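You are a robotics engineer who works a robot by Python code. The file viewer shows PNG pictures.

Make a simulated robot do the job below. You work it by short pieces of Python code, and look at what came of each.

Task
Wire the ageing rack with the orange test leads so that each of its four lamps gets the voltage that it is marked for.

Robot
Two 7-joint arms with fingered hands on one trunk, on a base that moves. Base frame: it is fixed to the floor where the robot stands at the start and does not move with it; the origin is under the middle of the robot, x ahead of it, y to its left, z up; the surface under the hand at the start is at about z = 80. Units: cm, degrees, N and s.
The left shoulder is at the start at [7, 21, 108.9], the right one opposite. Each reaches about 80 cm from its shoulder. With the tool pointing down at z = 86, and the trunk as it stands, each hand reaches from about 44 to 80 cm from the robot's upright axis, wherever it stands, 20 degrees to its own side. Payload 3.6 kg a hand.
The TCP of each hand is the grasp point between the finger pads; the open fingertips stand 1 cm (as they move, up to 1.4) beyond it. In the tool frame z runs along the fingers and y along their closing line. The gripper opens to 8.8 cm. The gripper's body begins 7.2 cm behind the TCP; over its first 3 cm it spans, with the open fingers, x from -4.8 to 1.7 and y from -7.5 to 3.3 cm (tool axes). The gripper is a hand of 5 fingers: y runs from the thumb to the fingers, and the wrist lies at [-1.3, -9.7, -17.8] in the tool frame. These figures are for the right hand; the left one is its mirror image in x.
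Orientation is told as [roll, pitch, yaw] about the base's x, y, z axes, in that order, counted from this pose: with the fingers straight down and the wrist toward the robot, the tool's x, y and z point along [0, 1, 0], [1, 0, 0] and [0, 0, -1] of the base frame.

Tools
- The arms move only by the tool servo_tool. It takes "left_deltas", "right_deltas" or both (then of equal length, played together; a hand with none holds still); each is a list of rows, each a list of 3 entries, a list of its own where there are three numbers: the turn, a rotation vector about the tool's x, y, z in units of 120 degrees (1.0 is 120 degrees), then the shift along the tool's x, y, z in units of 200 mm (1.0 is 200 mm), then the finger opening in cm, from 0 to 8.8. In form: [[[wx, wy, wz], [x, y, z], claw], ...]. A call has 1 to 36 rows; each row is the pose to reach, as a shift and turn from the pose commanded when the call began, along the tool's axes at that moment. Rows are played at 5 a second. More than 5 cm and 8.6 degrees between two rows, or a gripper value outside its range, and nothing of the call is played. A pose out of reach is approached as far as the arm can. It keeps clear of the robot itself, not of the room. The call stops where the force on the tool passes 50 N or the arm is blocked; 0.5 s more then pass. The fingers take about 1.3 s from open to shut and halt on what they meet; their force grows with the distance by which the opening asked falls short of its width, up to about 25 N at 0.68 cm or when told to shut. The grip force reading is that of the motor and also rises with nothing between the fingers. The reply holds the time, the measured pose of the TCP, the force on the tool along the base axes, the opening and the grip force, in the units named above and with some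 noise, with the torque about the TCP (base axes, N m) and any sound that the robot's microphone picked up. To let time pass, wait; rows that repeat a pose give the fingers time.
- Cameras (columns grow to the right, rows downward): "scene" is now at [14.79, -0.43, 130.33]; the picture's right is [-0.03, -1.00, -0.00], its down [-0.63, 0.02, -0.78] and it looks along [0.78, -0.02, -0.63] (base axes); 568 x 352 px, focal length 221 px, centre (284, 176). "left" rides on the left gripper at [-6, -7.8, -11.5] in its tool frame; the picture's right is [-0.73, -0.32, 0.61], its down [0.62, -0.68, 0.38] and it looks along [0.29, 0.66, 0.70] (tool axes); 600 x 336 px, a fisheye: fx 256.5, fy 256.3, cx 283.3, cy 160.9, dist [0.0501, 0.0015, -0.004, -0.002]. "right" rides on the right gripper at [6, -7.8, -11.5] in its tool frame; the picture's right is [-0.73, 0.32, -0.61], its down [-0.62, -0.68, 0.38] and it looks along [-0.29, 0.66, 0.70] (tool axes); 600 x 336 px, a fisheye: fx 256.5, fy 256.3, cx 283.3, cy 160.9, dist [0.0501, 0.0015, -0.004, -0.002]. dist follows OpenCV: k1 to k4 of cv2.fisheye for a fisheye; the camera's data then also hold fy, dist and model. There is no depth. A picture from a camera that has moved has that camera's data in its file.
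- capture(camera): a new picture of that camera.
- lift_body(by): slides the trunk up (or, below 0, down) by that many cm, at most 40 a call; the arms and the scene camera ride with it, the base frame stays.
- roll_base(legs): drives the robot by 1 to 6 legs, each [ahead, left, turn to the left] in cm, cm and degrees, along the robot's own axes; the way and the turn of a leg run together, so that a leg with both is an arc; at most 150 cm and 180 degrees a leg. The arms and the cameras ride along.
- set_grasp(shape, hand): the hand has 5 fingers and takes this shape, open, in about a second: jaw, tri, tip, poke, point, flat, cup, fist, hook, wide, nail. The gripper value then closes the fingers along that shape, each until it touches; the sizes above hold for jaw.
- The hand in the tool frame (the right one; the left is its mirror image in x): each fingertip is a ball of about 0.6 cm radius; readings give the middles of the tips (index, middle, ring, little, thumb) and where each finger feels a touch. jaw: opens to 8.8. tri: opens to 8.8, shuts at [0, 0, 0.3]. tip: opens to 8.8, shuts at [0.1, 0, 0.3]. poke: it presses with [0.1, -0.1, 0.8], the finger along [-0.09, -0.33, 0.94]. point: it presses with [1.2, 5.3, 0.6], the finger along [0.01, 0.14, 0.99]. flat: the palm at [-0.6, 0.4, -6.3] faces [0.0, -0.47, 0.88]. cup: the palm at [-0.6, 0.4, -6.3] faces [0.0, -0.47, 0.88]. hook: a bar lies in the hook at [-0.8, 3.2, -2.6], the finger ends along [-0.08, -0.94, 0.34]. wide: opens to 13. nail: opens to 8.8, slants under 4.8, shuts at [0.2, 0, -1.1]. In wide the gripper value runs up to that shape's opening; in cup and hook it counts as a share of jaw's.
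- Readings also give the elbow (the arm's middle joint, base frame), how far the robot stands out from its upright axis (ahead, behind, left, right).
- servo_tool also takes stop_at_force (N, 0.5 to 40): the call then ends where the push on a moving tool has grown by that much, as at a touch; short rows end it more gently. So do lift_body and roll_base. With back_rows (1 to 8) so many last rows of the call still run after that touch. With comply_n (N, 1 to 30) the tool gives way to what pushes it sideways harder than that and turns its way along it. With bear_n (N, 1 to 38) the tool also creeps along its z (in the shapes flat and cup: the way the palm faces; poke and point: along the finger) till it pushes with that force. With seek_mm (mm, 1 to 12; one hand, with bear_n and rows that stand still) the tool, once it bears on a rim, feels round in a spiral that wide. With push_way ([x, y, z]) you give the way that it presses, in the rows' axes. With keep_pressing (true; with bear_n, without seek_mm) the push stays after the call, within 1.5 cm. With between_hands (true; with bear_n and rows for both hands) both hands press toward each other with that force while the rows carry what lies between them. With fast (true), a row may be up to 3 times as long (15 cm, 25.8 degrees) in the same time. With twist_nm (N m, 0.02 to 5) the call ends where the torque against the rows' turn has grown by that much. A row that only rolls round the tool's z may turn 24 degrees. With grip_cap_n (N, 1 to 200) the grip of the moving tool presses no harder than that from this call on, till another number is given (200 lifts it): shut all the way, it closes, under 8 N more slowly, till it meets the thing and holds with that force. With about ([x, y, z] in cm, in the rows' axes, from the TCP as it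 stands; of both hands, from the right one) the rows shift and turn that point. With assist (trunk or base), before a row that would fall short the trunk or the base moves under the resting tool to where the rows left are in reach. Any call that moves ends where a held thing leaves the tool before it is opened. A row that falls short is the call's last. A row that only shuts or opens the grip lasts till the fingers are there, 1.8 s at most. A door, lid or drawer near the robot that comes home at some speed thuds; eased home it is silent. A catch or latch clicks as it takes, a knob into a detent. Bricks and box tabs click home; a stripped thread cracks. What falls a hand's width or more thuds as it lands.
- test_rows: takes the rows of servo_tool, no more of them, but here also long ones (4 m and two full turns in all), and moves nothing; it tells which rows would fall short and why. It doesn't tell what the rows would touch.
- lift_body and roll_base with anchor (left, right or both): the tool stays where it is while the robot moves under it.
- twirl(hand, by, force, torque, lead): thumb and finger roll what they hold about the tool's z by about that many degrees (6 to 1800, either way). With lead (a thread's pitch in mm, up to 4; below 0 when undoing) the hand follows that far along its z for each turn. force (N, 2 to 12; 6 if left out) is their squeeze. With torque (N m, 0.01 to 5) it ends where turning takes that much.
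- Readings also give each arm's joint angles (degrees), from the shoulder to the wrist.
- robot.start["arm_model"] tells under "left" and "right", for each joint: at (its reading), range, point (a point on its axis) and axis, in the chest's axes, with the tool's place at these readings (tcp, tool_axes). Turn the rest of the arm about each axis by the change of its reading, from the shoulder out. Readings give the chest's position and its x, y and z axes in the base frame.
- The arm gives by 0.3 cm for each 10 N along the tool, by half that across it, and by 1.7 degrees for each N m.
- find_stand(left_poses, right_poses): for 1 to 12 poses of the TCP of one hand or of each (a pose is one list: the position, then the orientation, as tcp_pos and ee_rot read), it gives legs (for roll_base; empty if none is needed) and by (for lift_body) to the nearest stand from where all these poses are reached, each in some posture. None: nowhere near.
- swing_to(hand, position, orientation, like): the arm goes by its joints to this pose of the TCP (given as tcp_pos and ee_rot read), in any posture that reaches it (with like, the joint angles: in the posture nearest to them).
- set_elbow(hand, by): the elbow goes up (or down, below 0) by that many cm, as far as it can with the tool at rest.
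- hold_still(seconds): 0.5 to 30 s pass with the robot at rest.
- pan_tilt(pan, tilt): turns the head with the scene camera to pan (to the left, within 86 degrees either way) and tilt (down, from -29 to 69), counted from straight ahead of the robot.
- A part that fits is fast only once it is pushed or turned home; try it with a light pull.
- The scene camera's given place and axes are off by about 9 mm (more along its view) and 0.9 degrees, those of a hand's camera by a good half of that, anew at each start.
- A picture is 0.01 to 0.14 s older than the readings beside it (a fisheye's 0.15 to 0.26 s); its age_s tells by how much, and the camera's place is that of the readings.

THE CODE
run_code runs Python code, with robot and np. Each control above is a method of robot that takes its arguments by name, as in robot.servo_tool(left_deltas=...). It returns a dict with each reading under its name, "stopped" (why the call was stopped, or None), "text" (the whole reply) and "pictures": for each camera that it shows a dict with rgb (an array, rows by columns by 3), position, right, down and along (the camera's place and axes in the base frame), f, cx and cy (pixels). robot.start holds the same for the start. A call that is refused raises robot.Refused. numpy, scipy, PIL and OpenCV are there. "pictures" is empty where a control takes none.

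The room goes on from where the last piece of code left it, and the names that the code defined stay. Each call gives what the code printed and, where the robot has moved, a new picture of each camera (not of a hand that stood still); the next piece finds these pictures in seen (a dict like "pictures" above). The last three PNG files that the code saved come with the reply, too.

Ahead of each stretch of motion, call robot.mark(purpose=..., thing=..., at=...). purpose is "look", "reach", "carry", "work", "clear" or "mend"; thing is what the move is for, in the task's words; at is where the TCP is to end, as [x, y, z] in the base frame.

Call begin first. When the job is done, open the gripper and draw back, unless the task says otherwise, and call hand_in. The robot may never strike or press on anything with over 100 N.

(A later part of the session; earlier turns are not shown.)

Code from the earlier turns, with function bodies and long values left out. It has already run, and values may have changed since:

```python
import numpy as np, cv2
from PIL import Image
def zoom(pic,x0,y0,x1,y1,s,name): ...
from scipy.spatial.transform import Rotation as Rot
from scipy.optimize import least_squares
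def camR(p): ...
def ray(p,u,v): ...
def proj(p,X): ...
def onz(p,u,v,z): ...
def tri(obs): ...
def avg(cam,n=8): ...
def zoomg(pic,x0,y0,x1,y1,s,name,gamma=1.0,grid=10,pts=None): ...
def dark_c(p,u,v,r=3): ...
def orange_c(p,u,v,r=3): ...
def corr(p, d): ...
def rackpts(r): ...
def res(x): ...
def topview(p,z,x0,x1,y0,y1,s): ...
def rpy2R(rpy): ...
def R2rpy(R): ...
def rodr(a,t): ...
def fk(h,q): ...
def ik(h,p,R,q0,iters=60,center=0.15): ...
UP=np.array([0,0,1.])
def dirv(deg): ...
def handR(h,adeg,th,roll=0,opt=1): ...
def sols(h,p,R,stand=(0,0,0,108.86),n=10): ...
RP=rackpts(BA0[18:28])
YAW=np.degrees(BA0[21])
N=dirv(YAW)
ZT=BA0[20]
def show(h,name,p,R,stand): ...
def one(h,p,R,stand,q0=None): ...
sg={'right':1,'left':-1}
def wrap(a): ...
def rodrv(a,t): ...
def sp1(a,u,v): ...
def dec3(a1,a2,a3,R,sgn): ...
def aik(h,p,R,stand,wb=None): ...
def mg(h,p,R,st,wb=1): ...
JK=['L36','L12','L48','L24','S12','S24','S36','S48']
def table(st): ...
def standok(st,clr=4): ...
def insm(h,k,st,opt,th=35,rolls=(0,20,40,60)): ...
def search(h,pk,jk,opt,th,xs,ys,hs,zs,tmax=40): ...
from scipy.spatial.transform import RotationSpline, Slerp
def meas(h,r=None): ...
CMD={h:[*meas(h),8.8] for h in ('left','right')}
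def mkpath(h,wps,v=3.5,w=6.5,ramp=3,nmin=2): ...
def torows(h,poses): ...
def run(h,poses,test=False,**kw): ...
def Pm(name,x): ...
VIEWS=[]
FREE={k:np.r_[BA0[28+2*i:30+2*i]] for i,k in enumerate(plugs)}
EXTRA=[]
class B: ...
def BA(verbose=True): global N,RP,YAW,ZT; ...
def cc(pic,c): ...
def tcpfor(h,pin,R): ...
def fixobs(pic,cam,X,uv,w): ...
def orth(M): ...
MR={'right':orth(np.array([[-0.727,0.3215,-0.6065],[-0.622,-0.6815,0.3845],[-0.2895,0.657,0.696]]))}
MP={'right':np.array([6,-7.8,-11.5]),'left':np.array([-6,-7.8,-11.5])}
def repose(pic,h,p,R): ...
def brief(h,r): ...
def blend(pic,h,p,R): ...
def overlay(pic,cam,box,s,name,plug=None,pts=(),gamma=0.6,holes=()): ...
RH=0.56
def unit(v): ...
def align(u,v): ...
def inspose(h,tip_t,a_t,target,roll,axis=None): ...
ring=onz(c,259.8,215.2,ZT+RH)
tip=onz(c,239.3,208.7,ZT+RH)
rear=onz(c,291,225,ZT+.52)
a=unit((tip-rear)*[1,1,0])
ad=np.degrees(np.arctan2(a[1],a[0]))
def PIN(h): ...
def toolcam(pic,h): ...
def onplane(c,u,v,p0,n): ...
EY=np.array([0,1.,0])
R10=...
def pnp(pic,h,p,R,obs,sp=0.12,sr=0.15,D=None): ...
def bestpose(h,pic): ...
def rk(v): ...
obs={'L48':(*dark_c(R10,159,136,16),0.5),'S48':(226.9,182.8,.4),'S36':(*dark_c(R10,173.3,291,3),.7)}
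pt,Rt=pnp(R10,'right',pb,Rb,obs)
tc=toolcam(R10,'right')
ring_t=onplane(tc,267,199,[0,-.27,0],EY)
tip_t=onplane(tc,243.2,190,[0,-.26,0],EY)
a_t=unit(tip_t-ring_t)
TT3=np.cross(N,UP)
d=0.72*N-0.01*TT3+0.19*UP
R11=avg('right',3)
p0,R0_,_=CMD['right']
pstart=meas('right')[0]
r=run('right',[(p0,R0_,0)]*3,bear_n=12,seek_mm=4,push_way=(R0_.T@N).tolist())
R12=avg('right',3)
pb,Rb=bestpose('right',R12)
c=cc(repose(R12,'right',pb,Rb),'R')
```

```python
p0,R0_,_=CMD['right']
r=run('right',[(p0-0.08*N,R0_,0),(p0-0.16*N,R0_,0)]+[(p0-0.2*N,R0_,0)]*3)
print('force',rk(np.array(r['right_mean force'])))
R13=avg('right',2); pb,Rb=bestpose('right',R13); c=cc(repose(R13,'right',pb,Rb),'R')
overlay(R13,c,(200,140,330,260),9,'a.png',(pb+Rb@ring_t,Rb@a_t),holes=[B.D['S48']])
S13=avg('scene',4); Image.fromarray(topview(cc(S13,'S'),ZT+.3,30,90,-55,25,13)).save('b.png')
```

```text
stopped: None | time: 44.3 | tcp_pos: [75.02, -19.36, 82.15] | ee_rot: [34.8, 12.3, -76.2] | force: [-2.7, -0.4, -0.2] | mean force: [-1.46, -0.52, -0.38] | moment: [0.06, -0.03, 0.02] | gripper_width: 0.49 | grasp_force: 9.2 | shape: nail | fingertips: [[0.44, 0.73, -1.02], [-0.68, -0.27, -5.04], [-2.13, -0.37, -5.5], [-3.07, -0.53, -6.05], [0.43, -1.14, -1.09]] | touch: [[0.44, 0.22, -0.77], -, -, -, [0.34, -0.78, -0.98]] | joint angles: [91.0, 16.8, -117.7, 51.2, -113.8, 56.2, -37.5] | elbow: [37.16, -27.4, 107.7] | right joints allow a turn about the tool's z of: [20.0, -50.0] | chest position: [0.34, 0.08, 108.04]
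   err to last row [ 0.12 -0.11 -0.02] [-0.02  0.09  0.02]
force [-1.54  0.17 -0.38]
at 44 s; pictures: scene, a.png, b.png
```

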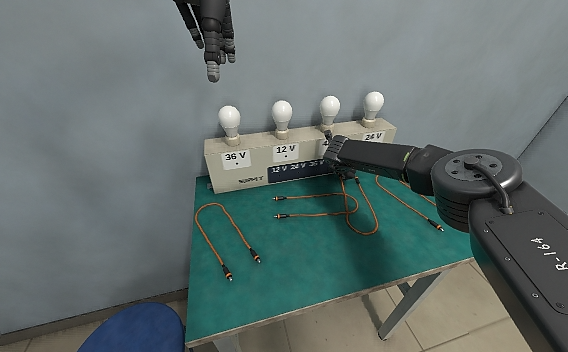

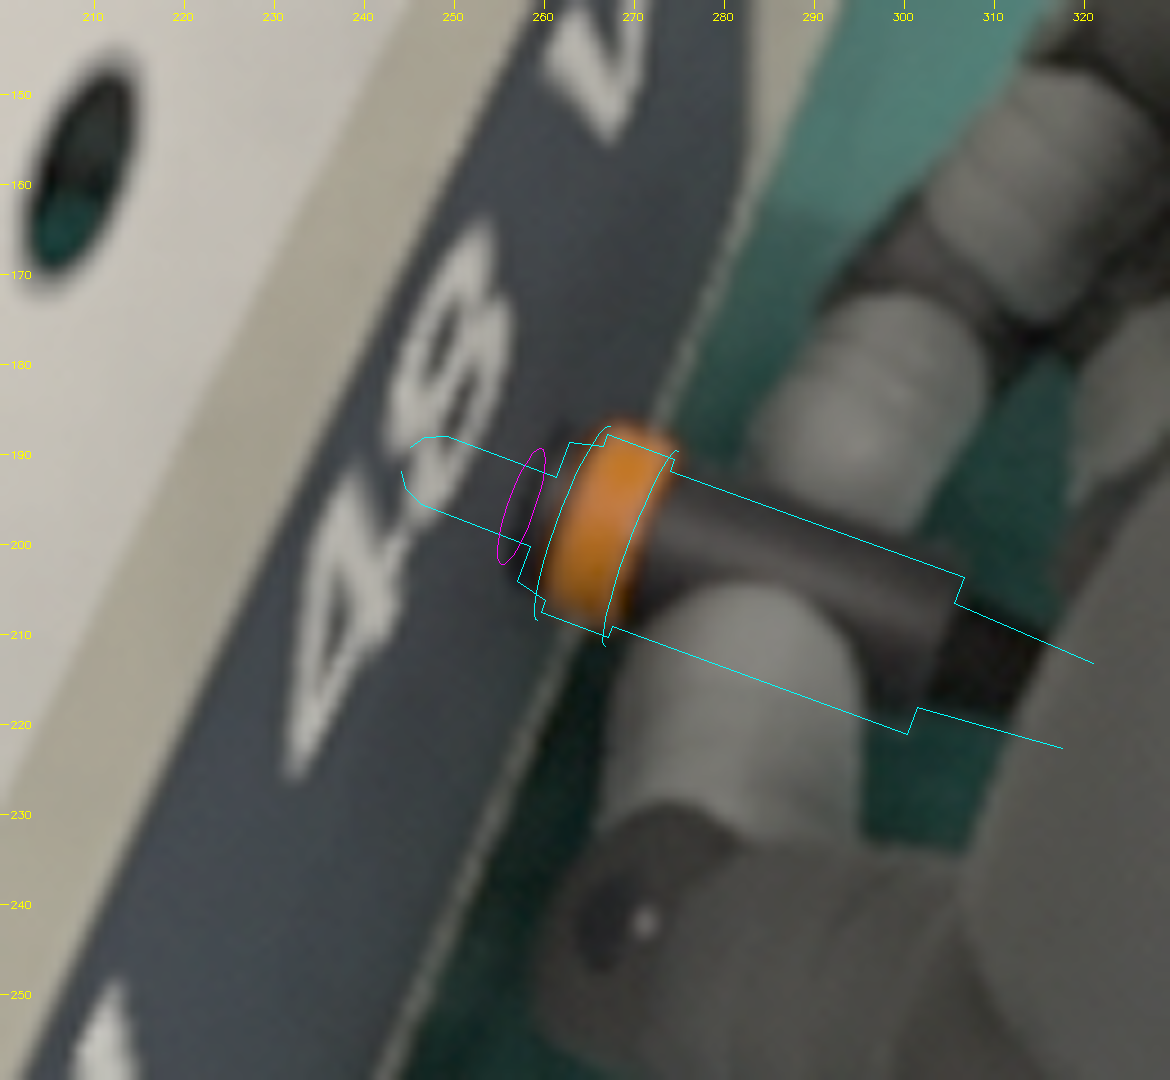

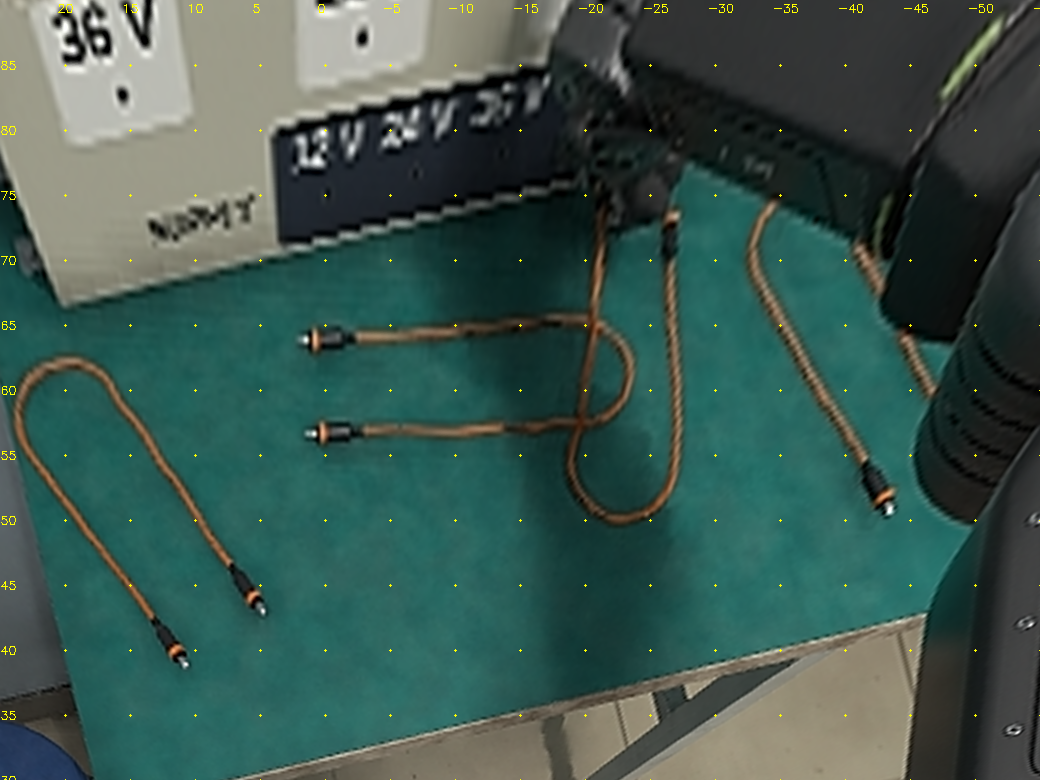

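```python
p0,R0_,_=CMD['right']
r=run('right',[(p0-0.1*N,R0_,0)]+[(p0-0.2*N,R0_,0)]*3)
F=rk(np.array(r['right_mean force'])); print('force',F)
R13=avg('right',1); zoomg(R13,200,140,330,260,6,'a.png',0.6)
def PIN(h): return np.array([0.24*sg[h],-0.1,-1.12])
TH=32
if F[0]>0.5:
    p0,R0_,_=CMD['right']
    robot.mark(purpose='clear',thing='plug in the 48 V supply jack',at=(p0-2*N+3*UP).round(1).tolist())
    run('right',[(p0+0.1*N,R0_,1.4),(p0+0.1*N,R0_,2.4),(p0+0.1*N,R0_,2.4)])
    Rg=handR('right',93,TH); g=B.D['B1']-1.25*dirv(93); ph=tcpfor('right',g+[0,0,2.6],Rg)
    robot.mark(purpose='reach',thing='plug of the orange test lead for 36 V',at=tcpfor('right',g,Rg).round(1).tolist())
    pa=mkpath('right',[(p0-1.8*N+2.8*UP,R0_,2.4),(np.array([66,-9,87.5]),handR('right',55,TH,4),2.4),(ph,Rg,2.4)],v=2.5,w=6.5)
    t=run('right',pa,test=True)
    if 'short' not in t['text']:
        r=run('right',pa+pa[-1:])
        R14=avg('right',3); pb,Rb=bestpose('right',R14); c=cc(repose(R14,'right',pb,Rb),'R')
        overlay(R14,c,(200,140,340,280),8,'b.png',(B.D['B1'],dirv(93)))
        S14=avg('scene',3); zoomg(S14,260,130,400,220,8,'c.png',0.6)
```

```text
stopped: None | time: 46.6 | tcp_pos: [74.87, -19.26, 82.2] | ee_rot: [34.8, 12.4, -76.2] | force: [1.8, -1.5, 0.9] | mean force: [1.39, -0.56, 0.0] | moment: [-0.03, 0.01, -0.02] | gripper_width: 0.49 | grasp_force: 13.2 | shape: nail | fingertips: [[0.32, 0.67, -1.0], [-0.68, -0.27, -5.04], [-2.13, -0.37, -5.5], [-3.07, -0.53, -6.05], [0.43, -1.14, -1.09]] | touch: [[0.45, 0.31, -0.76], -, -, -, [0.44, -0.8, -0.94]] | joint angles: [91.2, 17.0, -117.7, 52.1, -114.0, 56.5, -36.9] | elbow: [37.21, -27.64, 107.45] | right joints allow a turn about the tool's z of: [20.0, -50.0] | chest position: [0.4, 0.07, 108.04]
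   err to last row [0.17 0.03 0.03] [0.07 0.12 0.02]
force [1.22 0.87 0.  ]
stopped: None | time: 48.6 | tcp_pos: [75.01, -19.04, 82.3] | ee_rot: [34.8, 12.3, -76.2] | force: [0.2, 0.9, -0.3] | mean force: [0.3, 0.11, 0.21] | moment: [0.03, 0.01, -0.01] | gripper_width: 2.39 | grasp_force: 0.1 | shape: nail | fingertips: [[0.18, 1.77, -1.05], [-0.69, -0.21, -4.0], [-2.06, -0.58, -4.68], [-3.11, -0.68, -5.29], [0.15, -1.84, -1.19]] | joint angles: [91.1, 16.8, -117.7, 51.6, -113.9, 56.4, -37.2] | elbow: [36.94, -27.43, 107.56] | right joints allow a turn about the tool's z of: [20.0, -50.0] | chest position: [0.37, 0.1, 108.04]
   err to last row [0.21 0.23 0.13] [-0.02  0.09  0.02]
16 rows: every row is in reach
right fingertips at the last pose, as now bent (base frame): [[65.7, -0.3, 83.2], [63.7, -2.8, 85.3], [63.5, -4.3, 85.1], [63.5, -5.5, 85.1], [62.0, -0.5, 83.3]]
stopped: None | time: 52.5 | tcp_pos: [63.77, -0.01, 82.38] | ee_rot: [32.0, 0.3, 3.0] | force: [0.4, -0.3, -0.9] | moment: [-0.02, -0.01, 0.01] | gripper_width: 2.39 | grasp_force: 0.0 | shape: nail | fingertips: [[0.18, 1.77, -1.05], [-0.69, -0.21, -4.0], [-2.06, -0.58, -4.67], [-3.01, -0.61, -5.28], [0.15, -1.84, -1.19]] | joint angles: [98.0, 21.0, -124.2, 79.5, -111.8, 17.9, -88.9] | elbow: [36.54, -29.86, 110.58] | right joints allow a turn about the tool's z of: [90.0, -80.0] | chest position: [0.37, -0.15, 107.92]
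   err to last row [-0.    0.05  0.18] [-0.02  0.3  -0.  ]
at 52 s; pictures: scene, right, a.png, b.png, c.png
```

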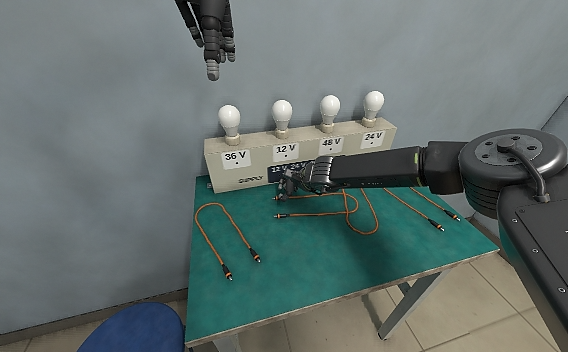

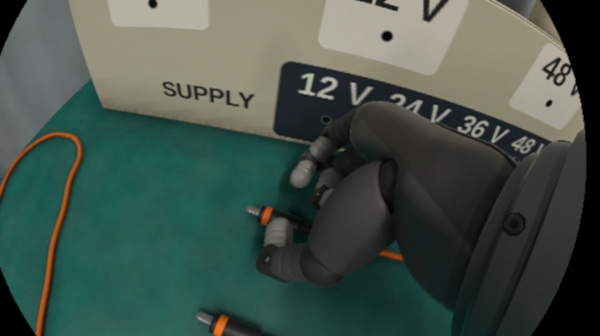

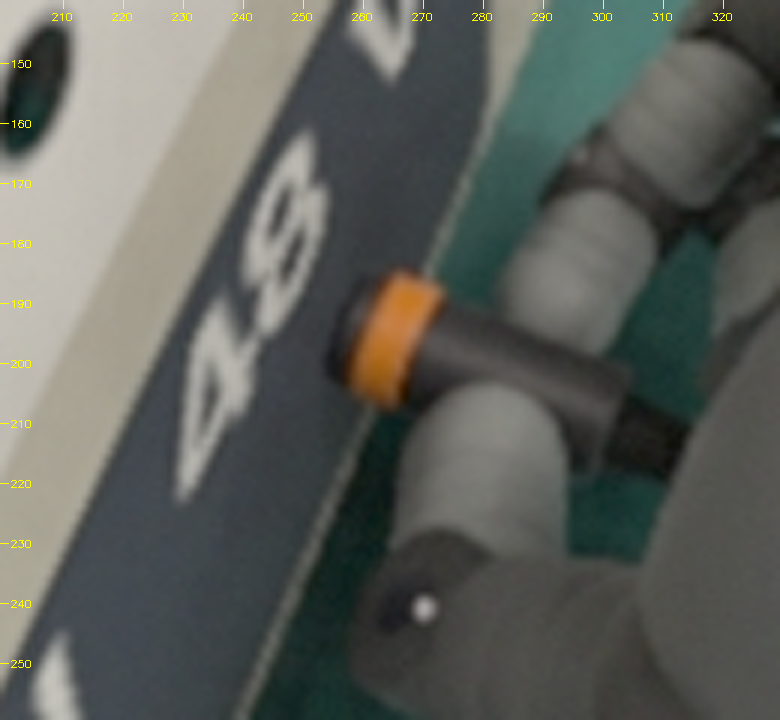

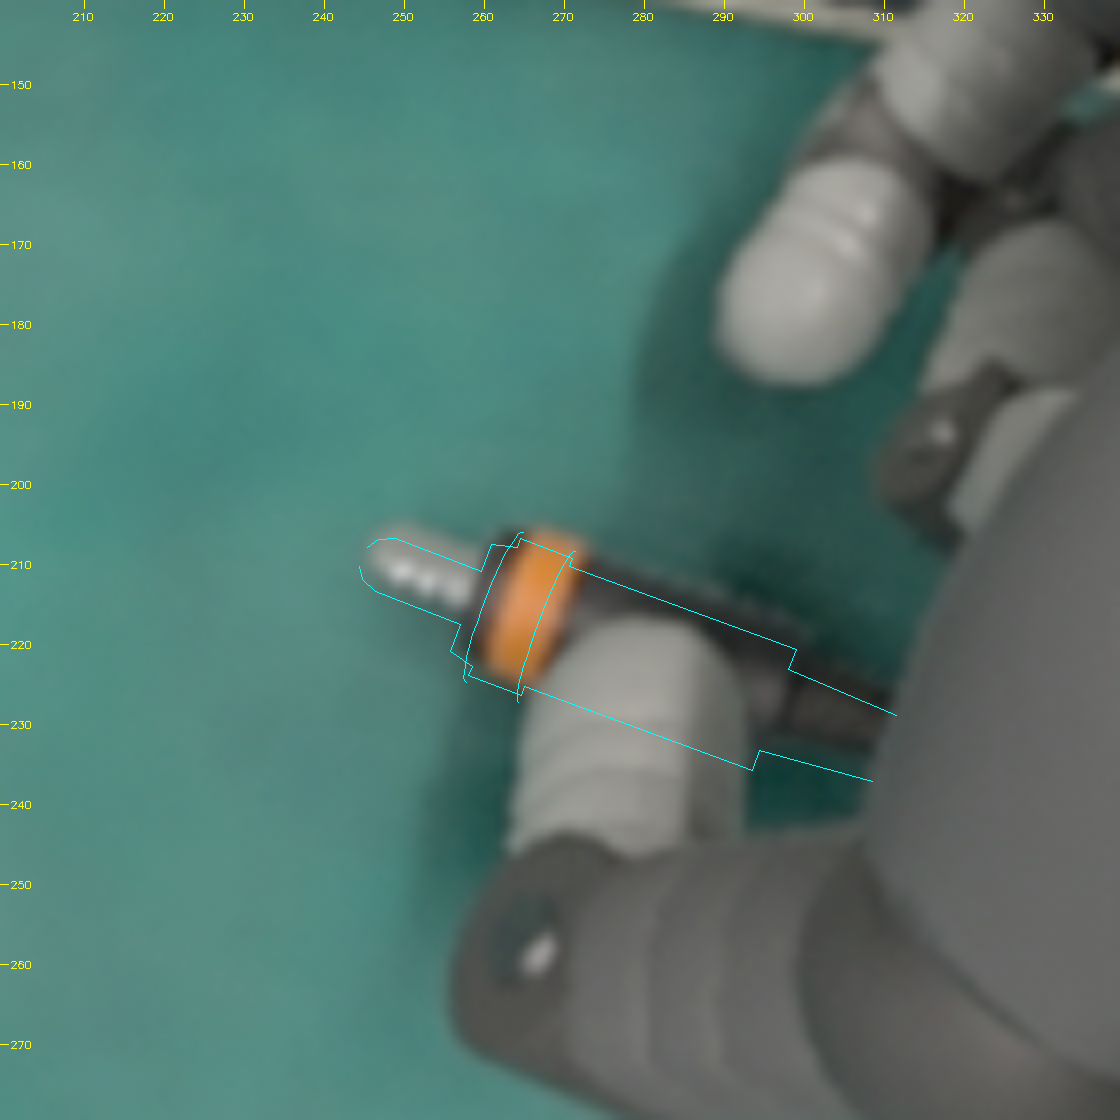

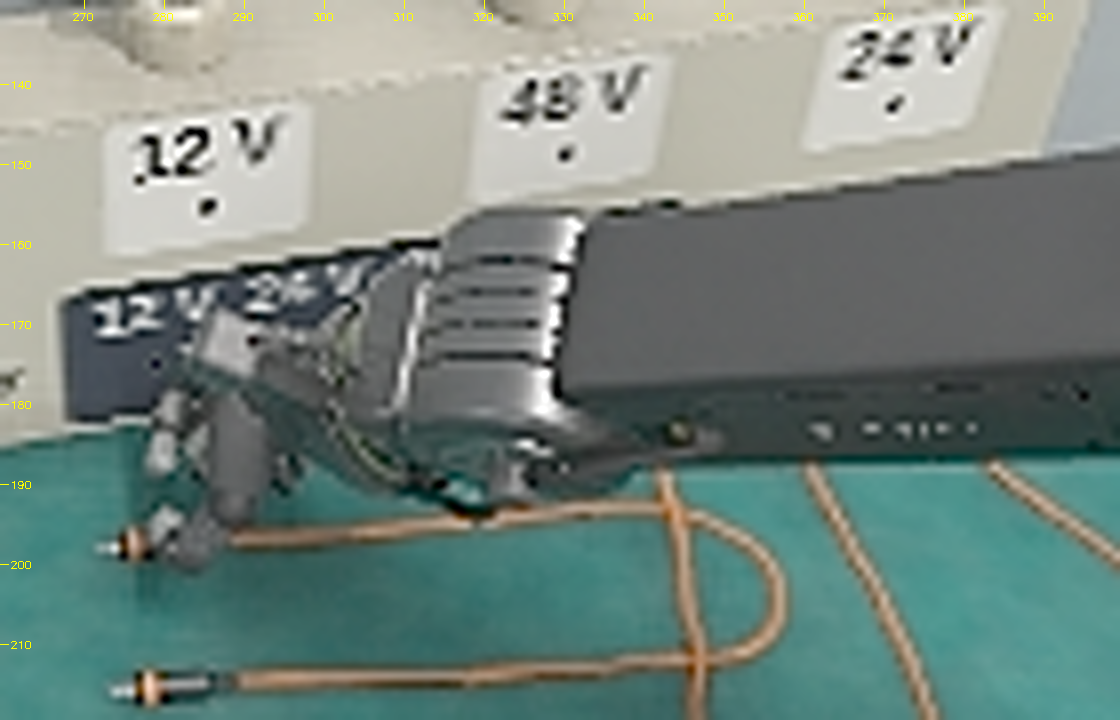

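```python
import inspect
R14r=repose(R14,'right',pb,Rb); c=cc(R14r,'R')
ob={}
for k,rad in (('L12',7),('L48',5)): ob[k]=(*dark_c(R14,*proj(c,B.D[k]),rad),0.3)
ob['S12']=(*dark_c(R14,*proj(c,B.D['S12']),3),0.5)
ob['B1']=(265.8,215.2,.5); ob['B2']=(*orange_c(R14,220,325,9),1.5)
print(ob,{k:proj(c,B.D[k]) for k in ['L12','L48','S12','B1','B2','BL','L36']})
VIEWS.append(dict(pic=R14r,cam='R',obs=ob))
for i in (3,4,5): VIEWS[i]['pic']['position']=0.5*(VIEWS[i]['pic']['position']+VIEWS[i]['pic']['given'])
def BA(verbose=True,last=2):
    names=list(FREE); nv=len(VIEWS)
    def unpack(x):
        D=rackpts(x[18:28])
        for i,k in enumerate(names): D[k]=np.r_[x[28+2*i:30+2*i],x[20]+RH]
        return D,x[28+2*len(names):].reshape(nv,6)
    def res(x,lab=None):
        D,nu=unpack(x); r=[]
        for j,V in enumerate(VIEWS):
            i='SRL'.index(V['cam']); cam=corr(V['pic'],x[i*6:i*6+6]+nu[j]); ks=list(V['obs'])
            o=np.array([V['obs'][k] for k in ks]); e=(proj(cam,np.array([D[k] for k in ks]))-o[:,:2])
            r+=list((e/o[:,2:]).ravel())
            if lab is not None: lab.append((j,V['cam'],{k:np.round(v,1).tolist() for k,v in zip(ks,e)}))
            r+=list(nu[j,:3]/V.get('sp',0.08))+list(nu[j,3:]/np.radians(0.12))
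        r+=list(x[0:3]/np.array([.45,.45,.8]))+list(x[3:6]/np.radians(.55))
        for i in (6,12): r+=list(x[i:i+3]/np.array([.27,.27,.45]))+list(x[i+3:i+6]/np.radians(.33))
        for f in EXTRA: r+=list(f(D,x))
        return np.array(r)
    x0=np.r_[B.x,np.ravel([FREE[k] for k in names]),np.zeros(nv*6)]
    s=least_squares(res,x0,loss='soft_l1',f_scale=2.,x_scale='jac',max_nfev=25); x=s.x; B.x=x[:28].copy()
    B.D,B.nu=unpack(x)
    for k in names: FREE[k]=B.D[k][:2].copy()
    global ZT,YAW,N,RP,TT3
    ZT=x[20];YAW=np.degrees(x[21]);N=dirv(YAW);RP=rackpts(x[18:28]);TT3=np.cross(N,UP)
    sd=np.sqrt(np.diag(np.linalg.inv(s.jac.T@s.jac)))
    if verbose:
        print('cost',round(s.cost,1),len(s.fun))
        for i in range(3): print('SRL'[i],x[i*6:i*6+3],np.degrees(x[i*6+3:i*6+6]),'sd',sd[i*6:i*6+3],np.degrees(sd[i*6+3:i*6+6]))
        print('rack',x[18:28],round(YAW,2),'sd',sd[18:28])
        lab=[];res(x,lab)
        for l in lab[-last:]: print(l,B.nu[l[0]][:3])
BA()
c=cc(R14r,'R')
ring=onz(c,265.8,215.2,ZT+RH); tip=onz(c,245,208.2,ZT+RH); rear=onz(c,298,226.5,ZT+.52)
a=unit((tip-rear)*[1,1,0]); ad=np.degrees(np.arctan2(a[1],a[0])); print(ring,tip,rear,ad,B.D['B1'],pb,CMD['right'][0])
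def pick(h,ring,ad,pb,back=1.25,th=None):
    th=th or TH
    Rg=handR(h,ad,th); g=ring-back*dirv(ad); off=CMD[h][0]-pb
    tp=tcpfor(h,np.r_[g[:2],ZT+1.05],Rg)+off*[1,1,0]; c0=CMD[h][2]
    run(h,mkpath(h,[(tp+[0,0,0.7],Rg,2.3),(tp,Rg,2.3)],v=0.9,w=3,ramp=1))
    down=(Rg.T@[0,0,-1.]).tolist()
    r=run(h,[(tp,Rg,2.3)]*5+[(tp,Rg,0.0)]*4,bear_n=3,push_way=down,grip_cap_n=5)
    p,R=meas(h); print('tips',[p+R@np.array(r[h+'_fingertips'][i]) for i in (0,4)])
    return r
r=pick('right',ring,ad,pb)
R15=avg('right',2); tc=toolcam(R15,'right')
overlay(R15,tc,(210,140,340,260),9,'a.png',(ring_t,a_t))
```

```text
Traceback (most recent call last):
  File "code34", line 7, in <module>
    ob['B1']=(265.8,215.2,.5); ob['B2']=(*orange_c(R14,220,325,9),1.5)
                                          ~~~~~~~~^^^^^^^^^^^^^^^
  File "code3", line 19, in orange_c
    u=(d*xx).sum()/d.sum(); v=(d*yy).sum()/d.sum()
       ~^~~
ValueError: operands could not be broadcast together with shapes (18,19) (19,19)
at 52 s; pictures: none, as the robot has not moved
```

```python
ob.pop('B2',None); ob['B1']=(265.8,215.2,.5)
print(ob,{k:proj(c,B.D[k]) for k in ['L12','L48','S12','B1','B2','BL','L36']})
VIEWS.append(dict(pic=R14r,cam='R',obs=ob))
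for i in (3,4,5): VIEWS[i]['pic']['position']=0.5*(VIEWS[i]['pic']['position']+VIEWS[i]['pic']['given'])
def BA(verbose=True,last=2):
    names=list(FREE); nv=len(VIEWS)
    def unpack(x):
        D=rackpts(x[18:28])
        for i,k in enumerate(names): D[k]=np.r_[x[28+2*i:30+2*i],x[20]+RH]
        return D,x[28+2*len(names):].reshape(nv,6)
    def res(x,lab=None):
        D,nu=unpack(x); r=[]
        for j,V in enumerate(VIEWS):
            i='SRL'.index(V['cam']); cam=corr(V['pic'],x[i*6:i*6+6]+nu[j]); ks=list(V['obs'])
            o=np.array([V['obs'][k] for k in ks]); e=(proj(cam,np.array([D[k] for k in ks]))-o[:,:2])
            r+=list((e/o[:,2:]).ravel())
            if lab is not None: lab.append((j,V['cam'],{k:np.round(v,1).tolist() for k,v in zip(ks,e)}))
            r+=list(nu[j,:3]/V.get('sp',0.08))+list(nu[j,3:]/np.radians(0.12))
        r+=list(x[0:3]/np.array([.45,.45,.8]))+list(x[3:6]/np.radians(.55))
        for i in (6,12): r+=list(x[i:i+3]/np.array([.27,.27,.45]))+list(x[i+3:i+6]/np.radians(.33))
        for f in EXTRA: r+=list(f(D,x))
        return np.array(r)
    x0=np.r_[B.x,np.ravel([FREE[k] for k in names]),np.zeros(nv*6)]
    s=least_squares(res,x0,loss='soft_l1',f_scale=2.,x_scale='jac',max_nfev=25); x=s.x; B.x=x[:28].copy()
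    B.D,B.nu=unpack(x)
    for k in names: FREE[k]=B.D[k][:2].copy()
    global ZT,YAW,N,RP,TT3
    ZT=x[20];YAW=np.degrees(x[21]);N=dirv(YAW);RP=rackpts(x[18:28]);TT3=np.cross(N,UP)
    sd=np.sqrt(np.diag(np.linalg.inv(s.jac.T@s.jac)))
    if verbose:
        print('cost',round(s.cost,1),len(s.fun))
        for i in range(3): print('SRL'[i],x[i*6:i*6+3],np.degrees(x[i*6+3:i*6+6]),'sd',sd[i*6:i*6+3],np.degrees(sd[i*6+3:i*6+6]))
        print('rack',x[18:28],round(YAW,2),'sd',sd[18:28])
        lab=[];res(x,lab)
        for l in lab[-last:]: print(l,B.nu[l[0]][:3])
BA()
c=cc(R14r,'R')
ring=onz(c,265.8,215.2,ZT+RH); tip=onz(c,245,208.2,ZT+RH); rear=onz(c,298,226.5,ZT+.52)
a=unit((tip-rear)*[1,1,0]); ad=np.degrees(np.arctan2(a[1],a[0])); print(ring,tip,rear,ad,B.D['B1'],pb,CMD['right'][0])
def pick(h,ring,ad,pb,back=1.25,th=None):
    th=th or TH
    Rg=handR(h,ad,th); g=ring-back*dirv(ad); off=CMD[h][0]-pb
    tp=tcpfor(h,np.r_[g[:2],ZT+1.05],Rg)+off*[1,1,0]; c0=CMD[h][2]
    run(h,mkpath(h,[(tp+[0,0,0.7],Rg,2.3),(tp,Rg,2.3)],v=0.9,w=3,ramp=1))
    down=(Rg.T@[0,0,-1.]).tolist()
    r=run(h,[(tp,Rg,2.3)]*5+[(tp,Rg,0.0)]*4,bear_n=3,push_way=down,grip_cap_n=5)
    p,R=meas(h); print('tips',[p+R@np.array(r[h+'_fingertips'][i]) for i in (0,4)])
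    return r
if np.linalg.norm(ring-B.D['B1'])<0.4 and abs(ad-93)<8:
    r=pick('right',ring,ad,pb)
    R15=avg('right',2); tc=toolcam(R15,'right')
    overlay(R15,tc,(210,140,340,260),9,'a.png',(ring_t,a_t))
```

```text
{'L12': (np.float64(386.5796955804973), np.float64(35.771228066213496), 0.3), 'L48': (np.float64(548.5637640300016), np.float64(102.9201978828661), 0.3), 'S12': (np.float64(325.7756901670581), np.float64(119.24659901626269), 0.5), 'B1': (265.8, 215.2, 0.5)} {'L12': array([385.47,  35.59]), 'L48': array([548.29, 102.94]), 'S12': array([325.14, 119.04]), 'B1': array([264.53, 216.55]), 'B2': array([217.29, 328.11]), 'BL': array([100.96, 108.33]), 'L36': array([150.31,   3.02])}
cost 26.2 221
S [-0.02  0.68  0.9 ] [ 0.25 -0.09 -0.03] sd [0.26 0.3  0.22] [0.26 0.23 0.17]
R [0.13 0.06 0.44] [-0.56 -0.39  0.22] sd [0.05 0.05 0.08] [0.11 0.1  0.12]
L [-0.08  0.15  0.14] [-0.23 -0.19  0.11] sd [0.18 0.18 0.19] [0.2  0.2  0.16]
rack [73.94 -9.64 80.05  0.23 61.51 14.77 14.98 10.26  6.38  3.02] 13.38 sd [0.07 0.06 0.04 0.   0.16 0.09 0.03 0.05 0.02 0.06]
(5, 'R', {'L48': [-0.2, 0.0], 'S48': [0.3, 0.1], 'S36': [-0.3, 0.2], 'C1': [0.1, -0.3], 'C2': [0.1, -0.6], 'D1': [-0.6, 0.2], 'D2': [-0.5, 1.2]}) [-0.03 -0.04 -0.02]
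(6, 'R', {'L12': [-0.1, 0.0], 'L48': [0.0, 0.0], 'S12': [0.3, -0.2], 'B1': [-0.0, 0.1]}) [ 0.01  0.02 -0.  ]
[63.79  0.82 80.61] [63.65  2.22 80.61] [63.95 -1.31 80.57] 94.77271847437827 [63.76  0.8  80.61] [63.76 -0.03 82.3 ] [63.77 -0.06 82.2 ]
stopped: None | time: 53.7 | tcp_pos: [64.01, 0.04, 80.07] | ee_rot: [32.0, 0.1, 4.9] | force: [-0.6, -0.7, 0.5] | moment: [-0.01, 0.0, -0.03] | gripper_width: 2.39 | grasp_force: 0.1 | shape: nail | fingertips: [[0.18, 1.77, -1.05], [-0.69, -0.21, -4.0], [-2.06, -0.58, -4.67], [-3.01, -0.61, -5.28], [0.15, -1.84, -1.19]] | joint angles: [93.0, 21.0, -121.1, 75.9, -108.4, 17.0, -97.9] | elbow: [36.41, -29.89, 108.14] | right joints allow a turn about the tool's z of: [90.0, 0.0] | chest position: [0.38, -0.15, 107.94]
   err to last row [0.04 0.1  0.04] [-0.01  0.1   0.13]
stopped: None | time: 56.2 | tcp_pos: [64.02, 0.04, 79.66] | ee_rot: [32.0, 0.1, 4.9] | force: [-0.6, -0.2, 3.3] | mean force: [-0.17, -0.05, 1.66] | moment: [-0.04, 0.04, 0.0] | gripper_width: 0.69 | grasp_force: 5.5 | shape: nail | fingertips: [[0.34, 0.69, -1.1], [-0.66, -0.25, -4.42], [-2.1, -0.63, -5.0], [-2.91, -0.71, -5.5], [0.2, -1.29, -1.23]] | touch: [[0.21, 0.44, -1.05], -, -, -, [0.16, -0.89, -0.95]] | joint angles: [92.3, 20.8, -121.1, 75.2, -108.8, 16.7, -97.9] | elbow: [36.71, -29.54, 107.43] | right joints allow a turn about the tool's z of: [90.0, 0.0] | chest position: [0.32, -0.14, 107.95]
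   err to last row [ 0.05  0.1  -0.37] [-0.01  0.1   0.13]
tips [array([64.73, -0.19, 80.77]), array([62.78, -0.55, 80.81])]
at 56 s; pictures: scene, right, a.png
```

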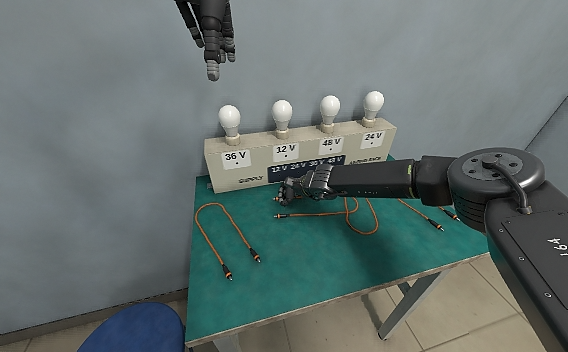

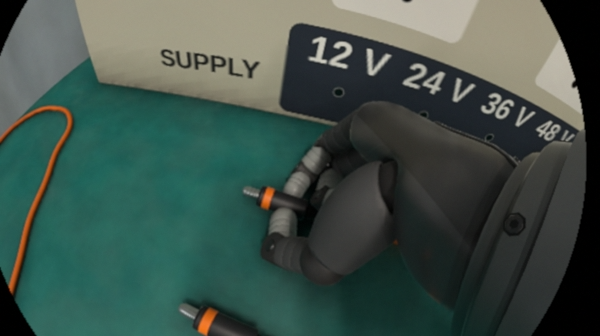

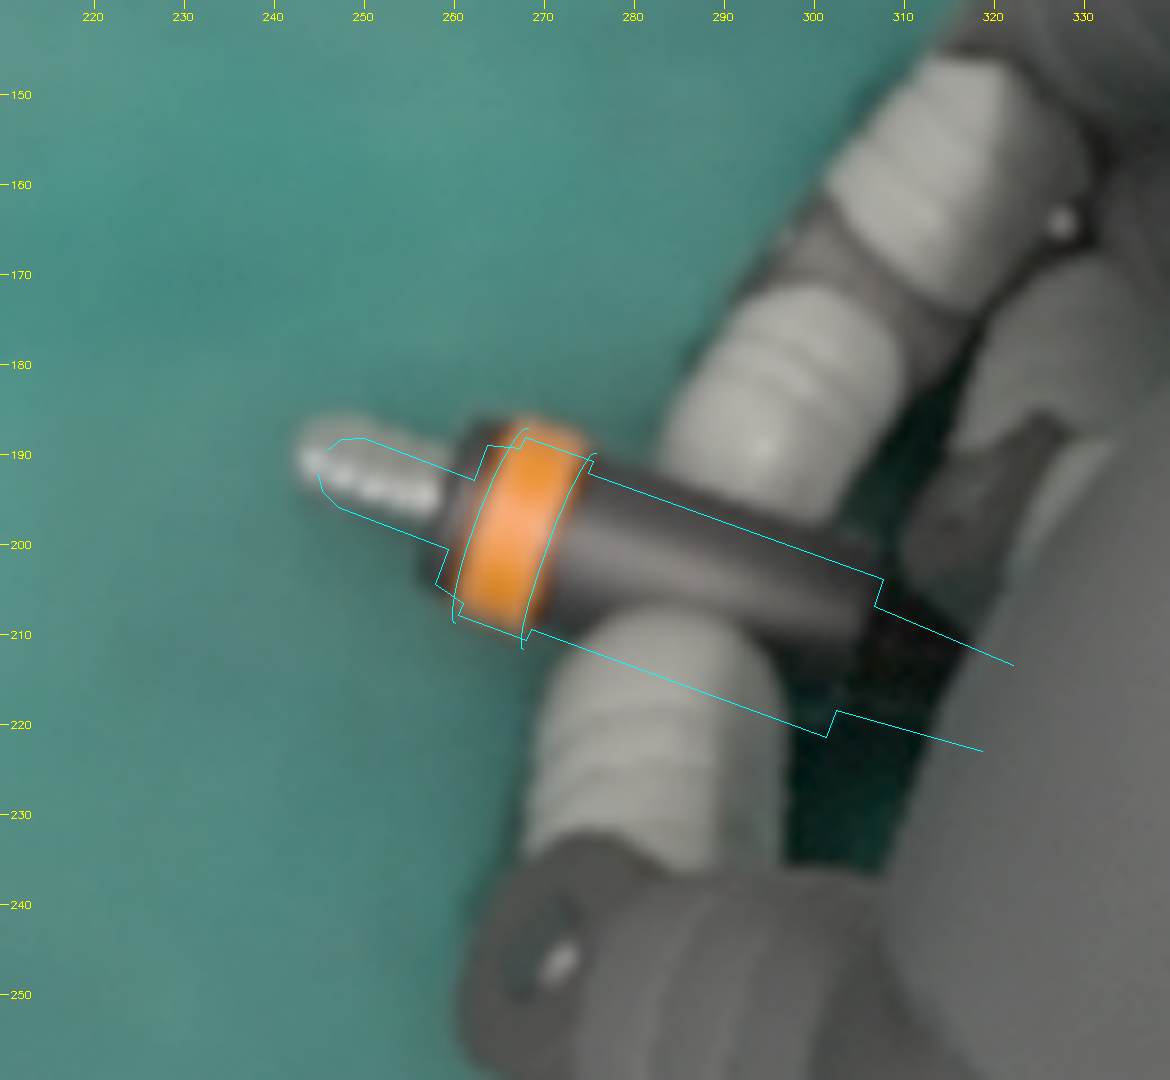

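```python
def inhand(pic,h,ruv,tuv,y=-0.28):
    tc=toolcam(pic,h); rg=onplane(tc,*ruv,[0,y,0],EY); tp=onplane(tc,*tuv,[0,y+0.01,0],EY); a=unit(tp-rg)
    print('ring',rg,'tip',tp,'a',a,'len',np.linalg.norm(tp-rg)); return rg,a,rg+1.42*a
ring_t,a_t,tip_t=inhand(R15,'right',(267.2,197.8),(242.3,189.3))
pI,RI=inspose('right',tip_t,a_t,B.D['S36']-0.7*N,14)
p0,Rg,_=CMD['right']
robot.mark(purpose='carry',thing='plug of the orange test lead to the 36 V supply jack',at=pI.round(1).tolist())
pa=mkpath('right',[(p0+[0,0,1.5],Rg,0),(np.array([65.5,-6,84.5]),handR('right',58,TH,6),0),(pI-2.2*N+0.4*UP,RI,0),(pI,RI,0)],v=1.8,w=6,ramp=3)
t=run('right',pa,test=True)
def look(h,jack,box=None,name='a.png'):
    pic=avg(h,3); pb,Rb=bestpose(h,pic); c=cc(repose(pic,h,pb,Rb),h[0].upper())
    print('pred',{k:proj(c,B.D[k]).round(1).tolist() for k in JK if 0<proj(c,B.D[k])[0]<600 and 0<proj(c,B.D[k])[1]<336})
    print('tip-hole',rk(pb+Rb@tip_t-B.D[jack]))
    box=box or ((200,140,330,260) if h=='right' else (240,140,370,260))
    overlay(pic,c,box,9,name,(pb+Rb@ring_t,Rb@a_t),holes=[B.D[jack]])
    return pic,pb,Rb
if 'short' not in t['text']:
    r=run('right',pa+pa[-1:],grip_cap_n=16)
    R16,pb,Rb=look('right','S36')
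```

```text
ring [ 1.17 -0.28 -0.34] tip [ 2.37 -0.27  0.52] a [0.81 0.01 0.58] len 1.4745228450622663
18 rows: every row is in reach
right fingertips at the last pose, as now bent (base frame): [[71.7, -14.6, 82.8], [69.0, -14.8, 85.0], [67.4, -14.8, 84.8], [66.4, -14.9, 84.7], [71.1, -12.7, 83.3]]
stopped: None | time: 60.9 | tcp_pos: [71.79, -13.44, 81.94] | ee_rot: [35.6, 14.2, -75.9] | force: [0.4, 1.0, -0.7] | moment: [-0.02, 0.03, -0.05] | gripper_width: 0.66 | grasp_force: 7.2 | shape: nail | fingertips: [[0.34, 0.69, -1.1], [-0.65, -0.16, -5.0], [-2.09, -0.39, -5.53], [-3.12, -0.51, -5.98], [0.28, -1.19, -1.26]] | touch: [[0.33, 0.25, -1.06], -, -, -, [0.24, -0.78, -1.1]] | joint angles: [87.2, 18.0, -106.4, 62.8, -125.5, 66.3, -28.8] | elbow: [36.91, -27.88, 105.88] | right joints allow a turn about the tool's z of: [40.0, -50.0] | chest position: [0.35, -0.07, 108.14]
   err to last row [-0.1   0.01 -0.14] [0.21 0.   0.31]
pred {'L48': [244.9, 20.5], 'S24': [181.1, 293.1], 'S36': [230.9, 183.7], 'S48': [272.2, 100.6]}
tip-hole [-0.76 -0.05 -0.12]
at 63 s; pictures: scene, right, a.png
```

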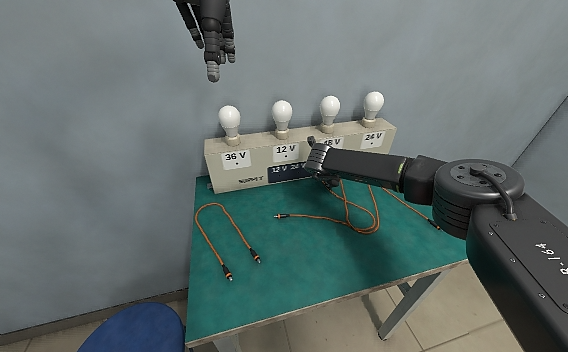

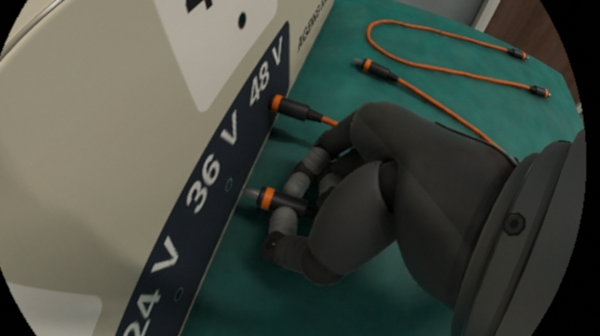

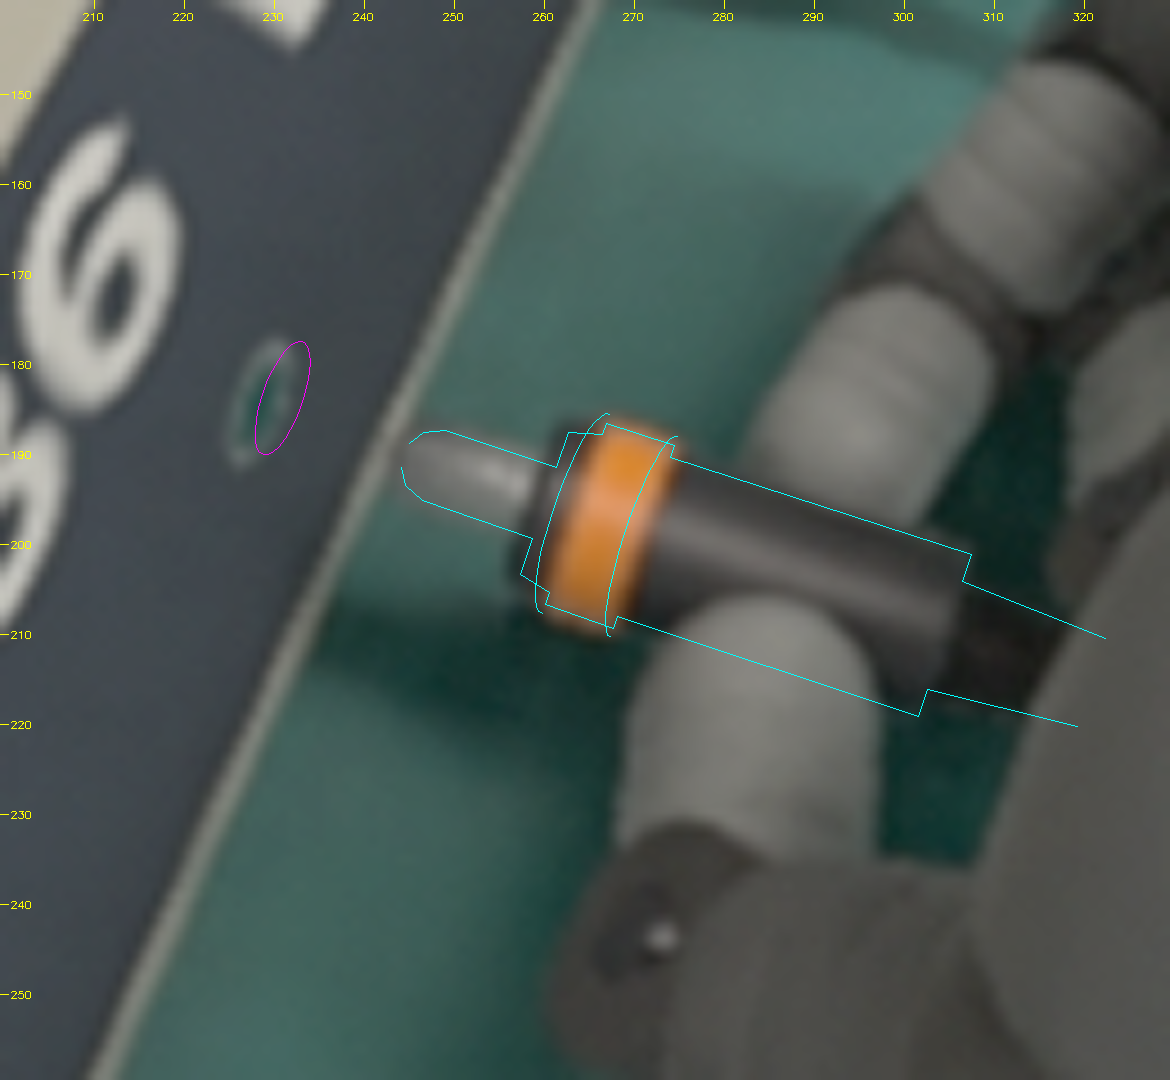

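```python
def insert(h,jack,pt,Rt,gap=0.3):
    e=rk(pt+Rt@tip_t-B.D[jack]); print('tip-hole',e,'axis',rk(Rt@a_t))
    if np.hypot(e[1],e[2])>0.8: print('too far off'); return None
    p0,R0_,_=CMD[h]; dR=align(Rt@a_t,N); R1_=dR@R0_
    d=(-gap-e[0])*N-e[1]*TT3-e[2]*UP + (R0_-R1_)@tip_t
    robot.mark(purpose='work',thing='plug into the %s V %s jack'%(jack[1:],'supply' if jack[0]=='S' else 'lamp'),at=(p0+d+1.3*N).round(1).tolist())
    run(h,[(p0+d*.6,Slerp([0,1],Rot.from_matrix([R0_,R1_]))(0.6).as_matrix(),0),(p0+d,R1_,0)],grip_cap_n=20)
    p0,R0_,_=CMD[h]; ps=meas(h)[0]
    r=run(h,[(p0,R0_,0)]*3,bear_n=12,seek_mm=4,push_way=(R0_.T@N).tolist())
    print('went',rk(meas(h)[0]-ps),'force',rk(np.array(r[h+'_force'])))
    return r
def pull(h,r):
    F=-rk(np.array(r[h+'_force']))[0]; b=float(np.clip(0.05*F+0.14,0.2,0.5))
    p0,R0_,_=CMD[h]
    r=run(h,[(p0-0.5*b*N,R0_,0)]+[(p0-b*N,R0_,0)]*3); F=rk(np.array(r[h+'_mean force'])); print('pull',b,F); return F
ring_t,a_t,tip_t=inhand(R16,'right',(267,198),(242.6,189.2))
obs={'L48':(*dark_c(R16,242,21,10),0.5),'S36':(228.3,184.4,.4),'S24':(*dark_c(R16,179,295,3),.7)}
pt,Rt=pnp(R16,'right',pb,Rb,obs)
r=insert('right','S36',pt,Rt)
if r is not None and 'snap' in r['text']: pull('right',r)
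R17,pb,Rb=look('right','S36')
```

```text
ring [ 1.17 -0.28 -0.31] tip [ 2.37 -0.27  0.49] a [0.83 0.01 0.55] len 1.4446074576512522
pnp dp [-0.07 -0.12 -0.06] dr [-0.01  0.01  0.01] res [-0.1   0.13  0.24 -0.22  0.11  0.07]
tip-hole [-0.84  0.06 -0.16] axis [1.   0.   0.03]
stopped: None | time: 63.6 | tcp_pos: [72.27, -13.39, 82.11] | ee_rot: [33.7, 14.2, -76.5] | force: [-0.6, -0.3, -0.1] | moment: [-0.02, -0.01, -0.01] | gripper_width: 0.66 | grasp_force: 9.0 | shape: nail | fingertips: [[0.34, 0.69, -1.1], [-0.65, -0.16, -5.0], [-2.09, -0.39, -5.53], [-3.12, -0.51, -5.98], [0.24, -1.23, -1.21]] | touch: [[0.3, 0.27, -1.1], -, -, -, [0.15, -0.8, -1.11]] | joint angles: [87.2, 16.3, -105.7, 58.9, -123.0, 66.8, -32.5] | elbow: [36.92, -26.77, 105.96] | right joints allow a turn about the tool's z of: [40.0, -50.0] | chest position: [0.36, -0.07, 108.14]
   err to last row [-0.1 -0.1 -0.2] [ 0.18  0.09 -0.11]
stopped: None | time: 82.0 | tcp_pos: [73.41, -13.38, 82.35] | ee_rot: [36.4, 14.2, -76.2] | force: [-7.1, 2.4, -0.6] | mean force: [-5.35, -1.41, 0.17] | moment: [-0.02, -0.06, 0.05] | gripper_width: 0.17 | grasp_force: 20.6 | shape: nail | fingertips: [[0.3, 0.64, -0.88], [-0.65, -0.16, -5.0], [-2.16, -0.29, -5.49], [-3.12, -0.51, -5.98], [0.02, -1.11, -1.14]] | touch: [[0.32, 0.26, -0.73], -, -, -, [0.31, -0.84, -0.73]] | joint angles: [86.5, 15.1, -105.7, 56.2, -124.7, 64.5, -31.5] | elbow: [37.37, -26.28, 105.48] | right joints allow a turn about the tool's z of: [30.0, -50.0] | the right tool went since the first touch: [0.27, -0.04, 0.15] | chest position: [0.27, 0.05, 108.14]
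   err to last row [ 1.04 -0.09  0.04] [ 0.8  -2.46 -0.46]
went [1.11 0.25 0.24] force [-6.35 -3.98 -0.6 ]
pred {'L48': [273.5, 37.5], 'S24': [208.2, 311.7], 'S36': [254.4, 200.1], 'S48': [291.4, 113.3]}
tip-hole [0.75 0.28 0.31]
at 82 s; pictures: scene, right, a.png
```

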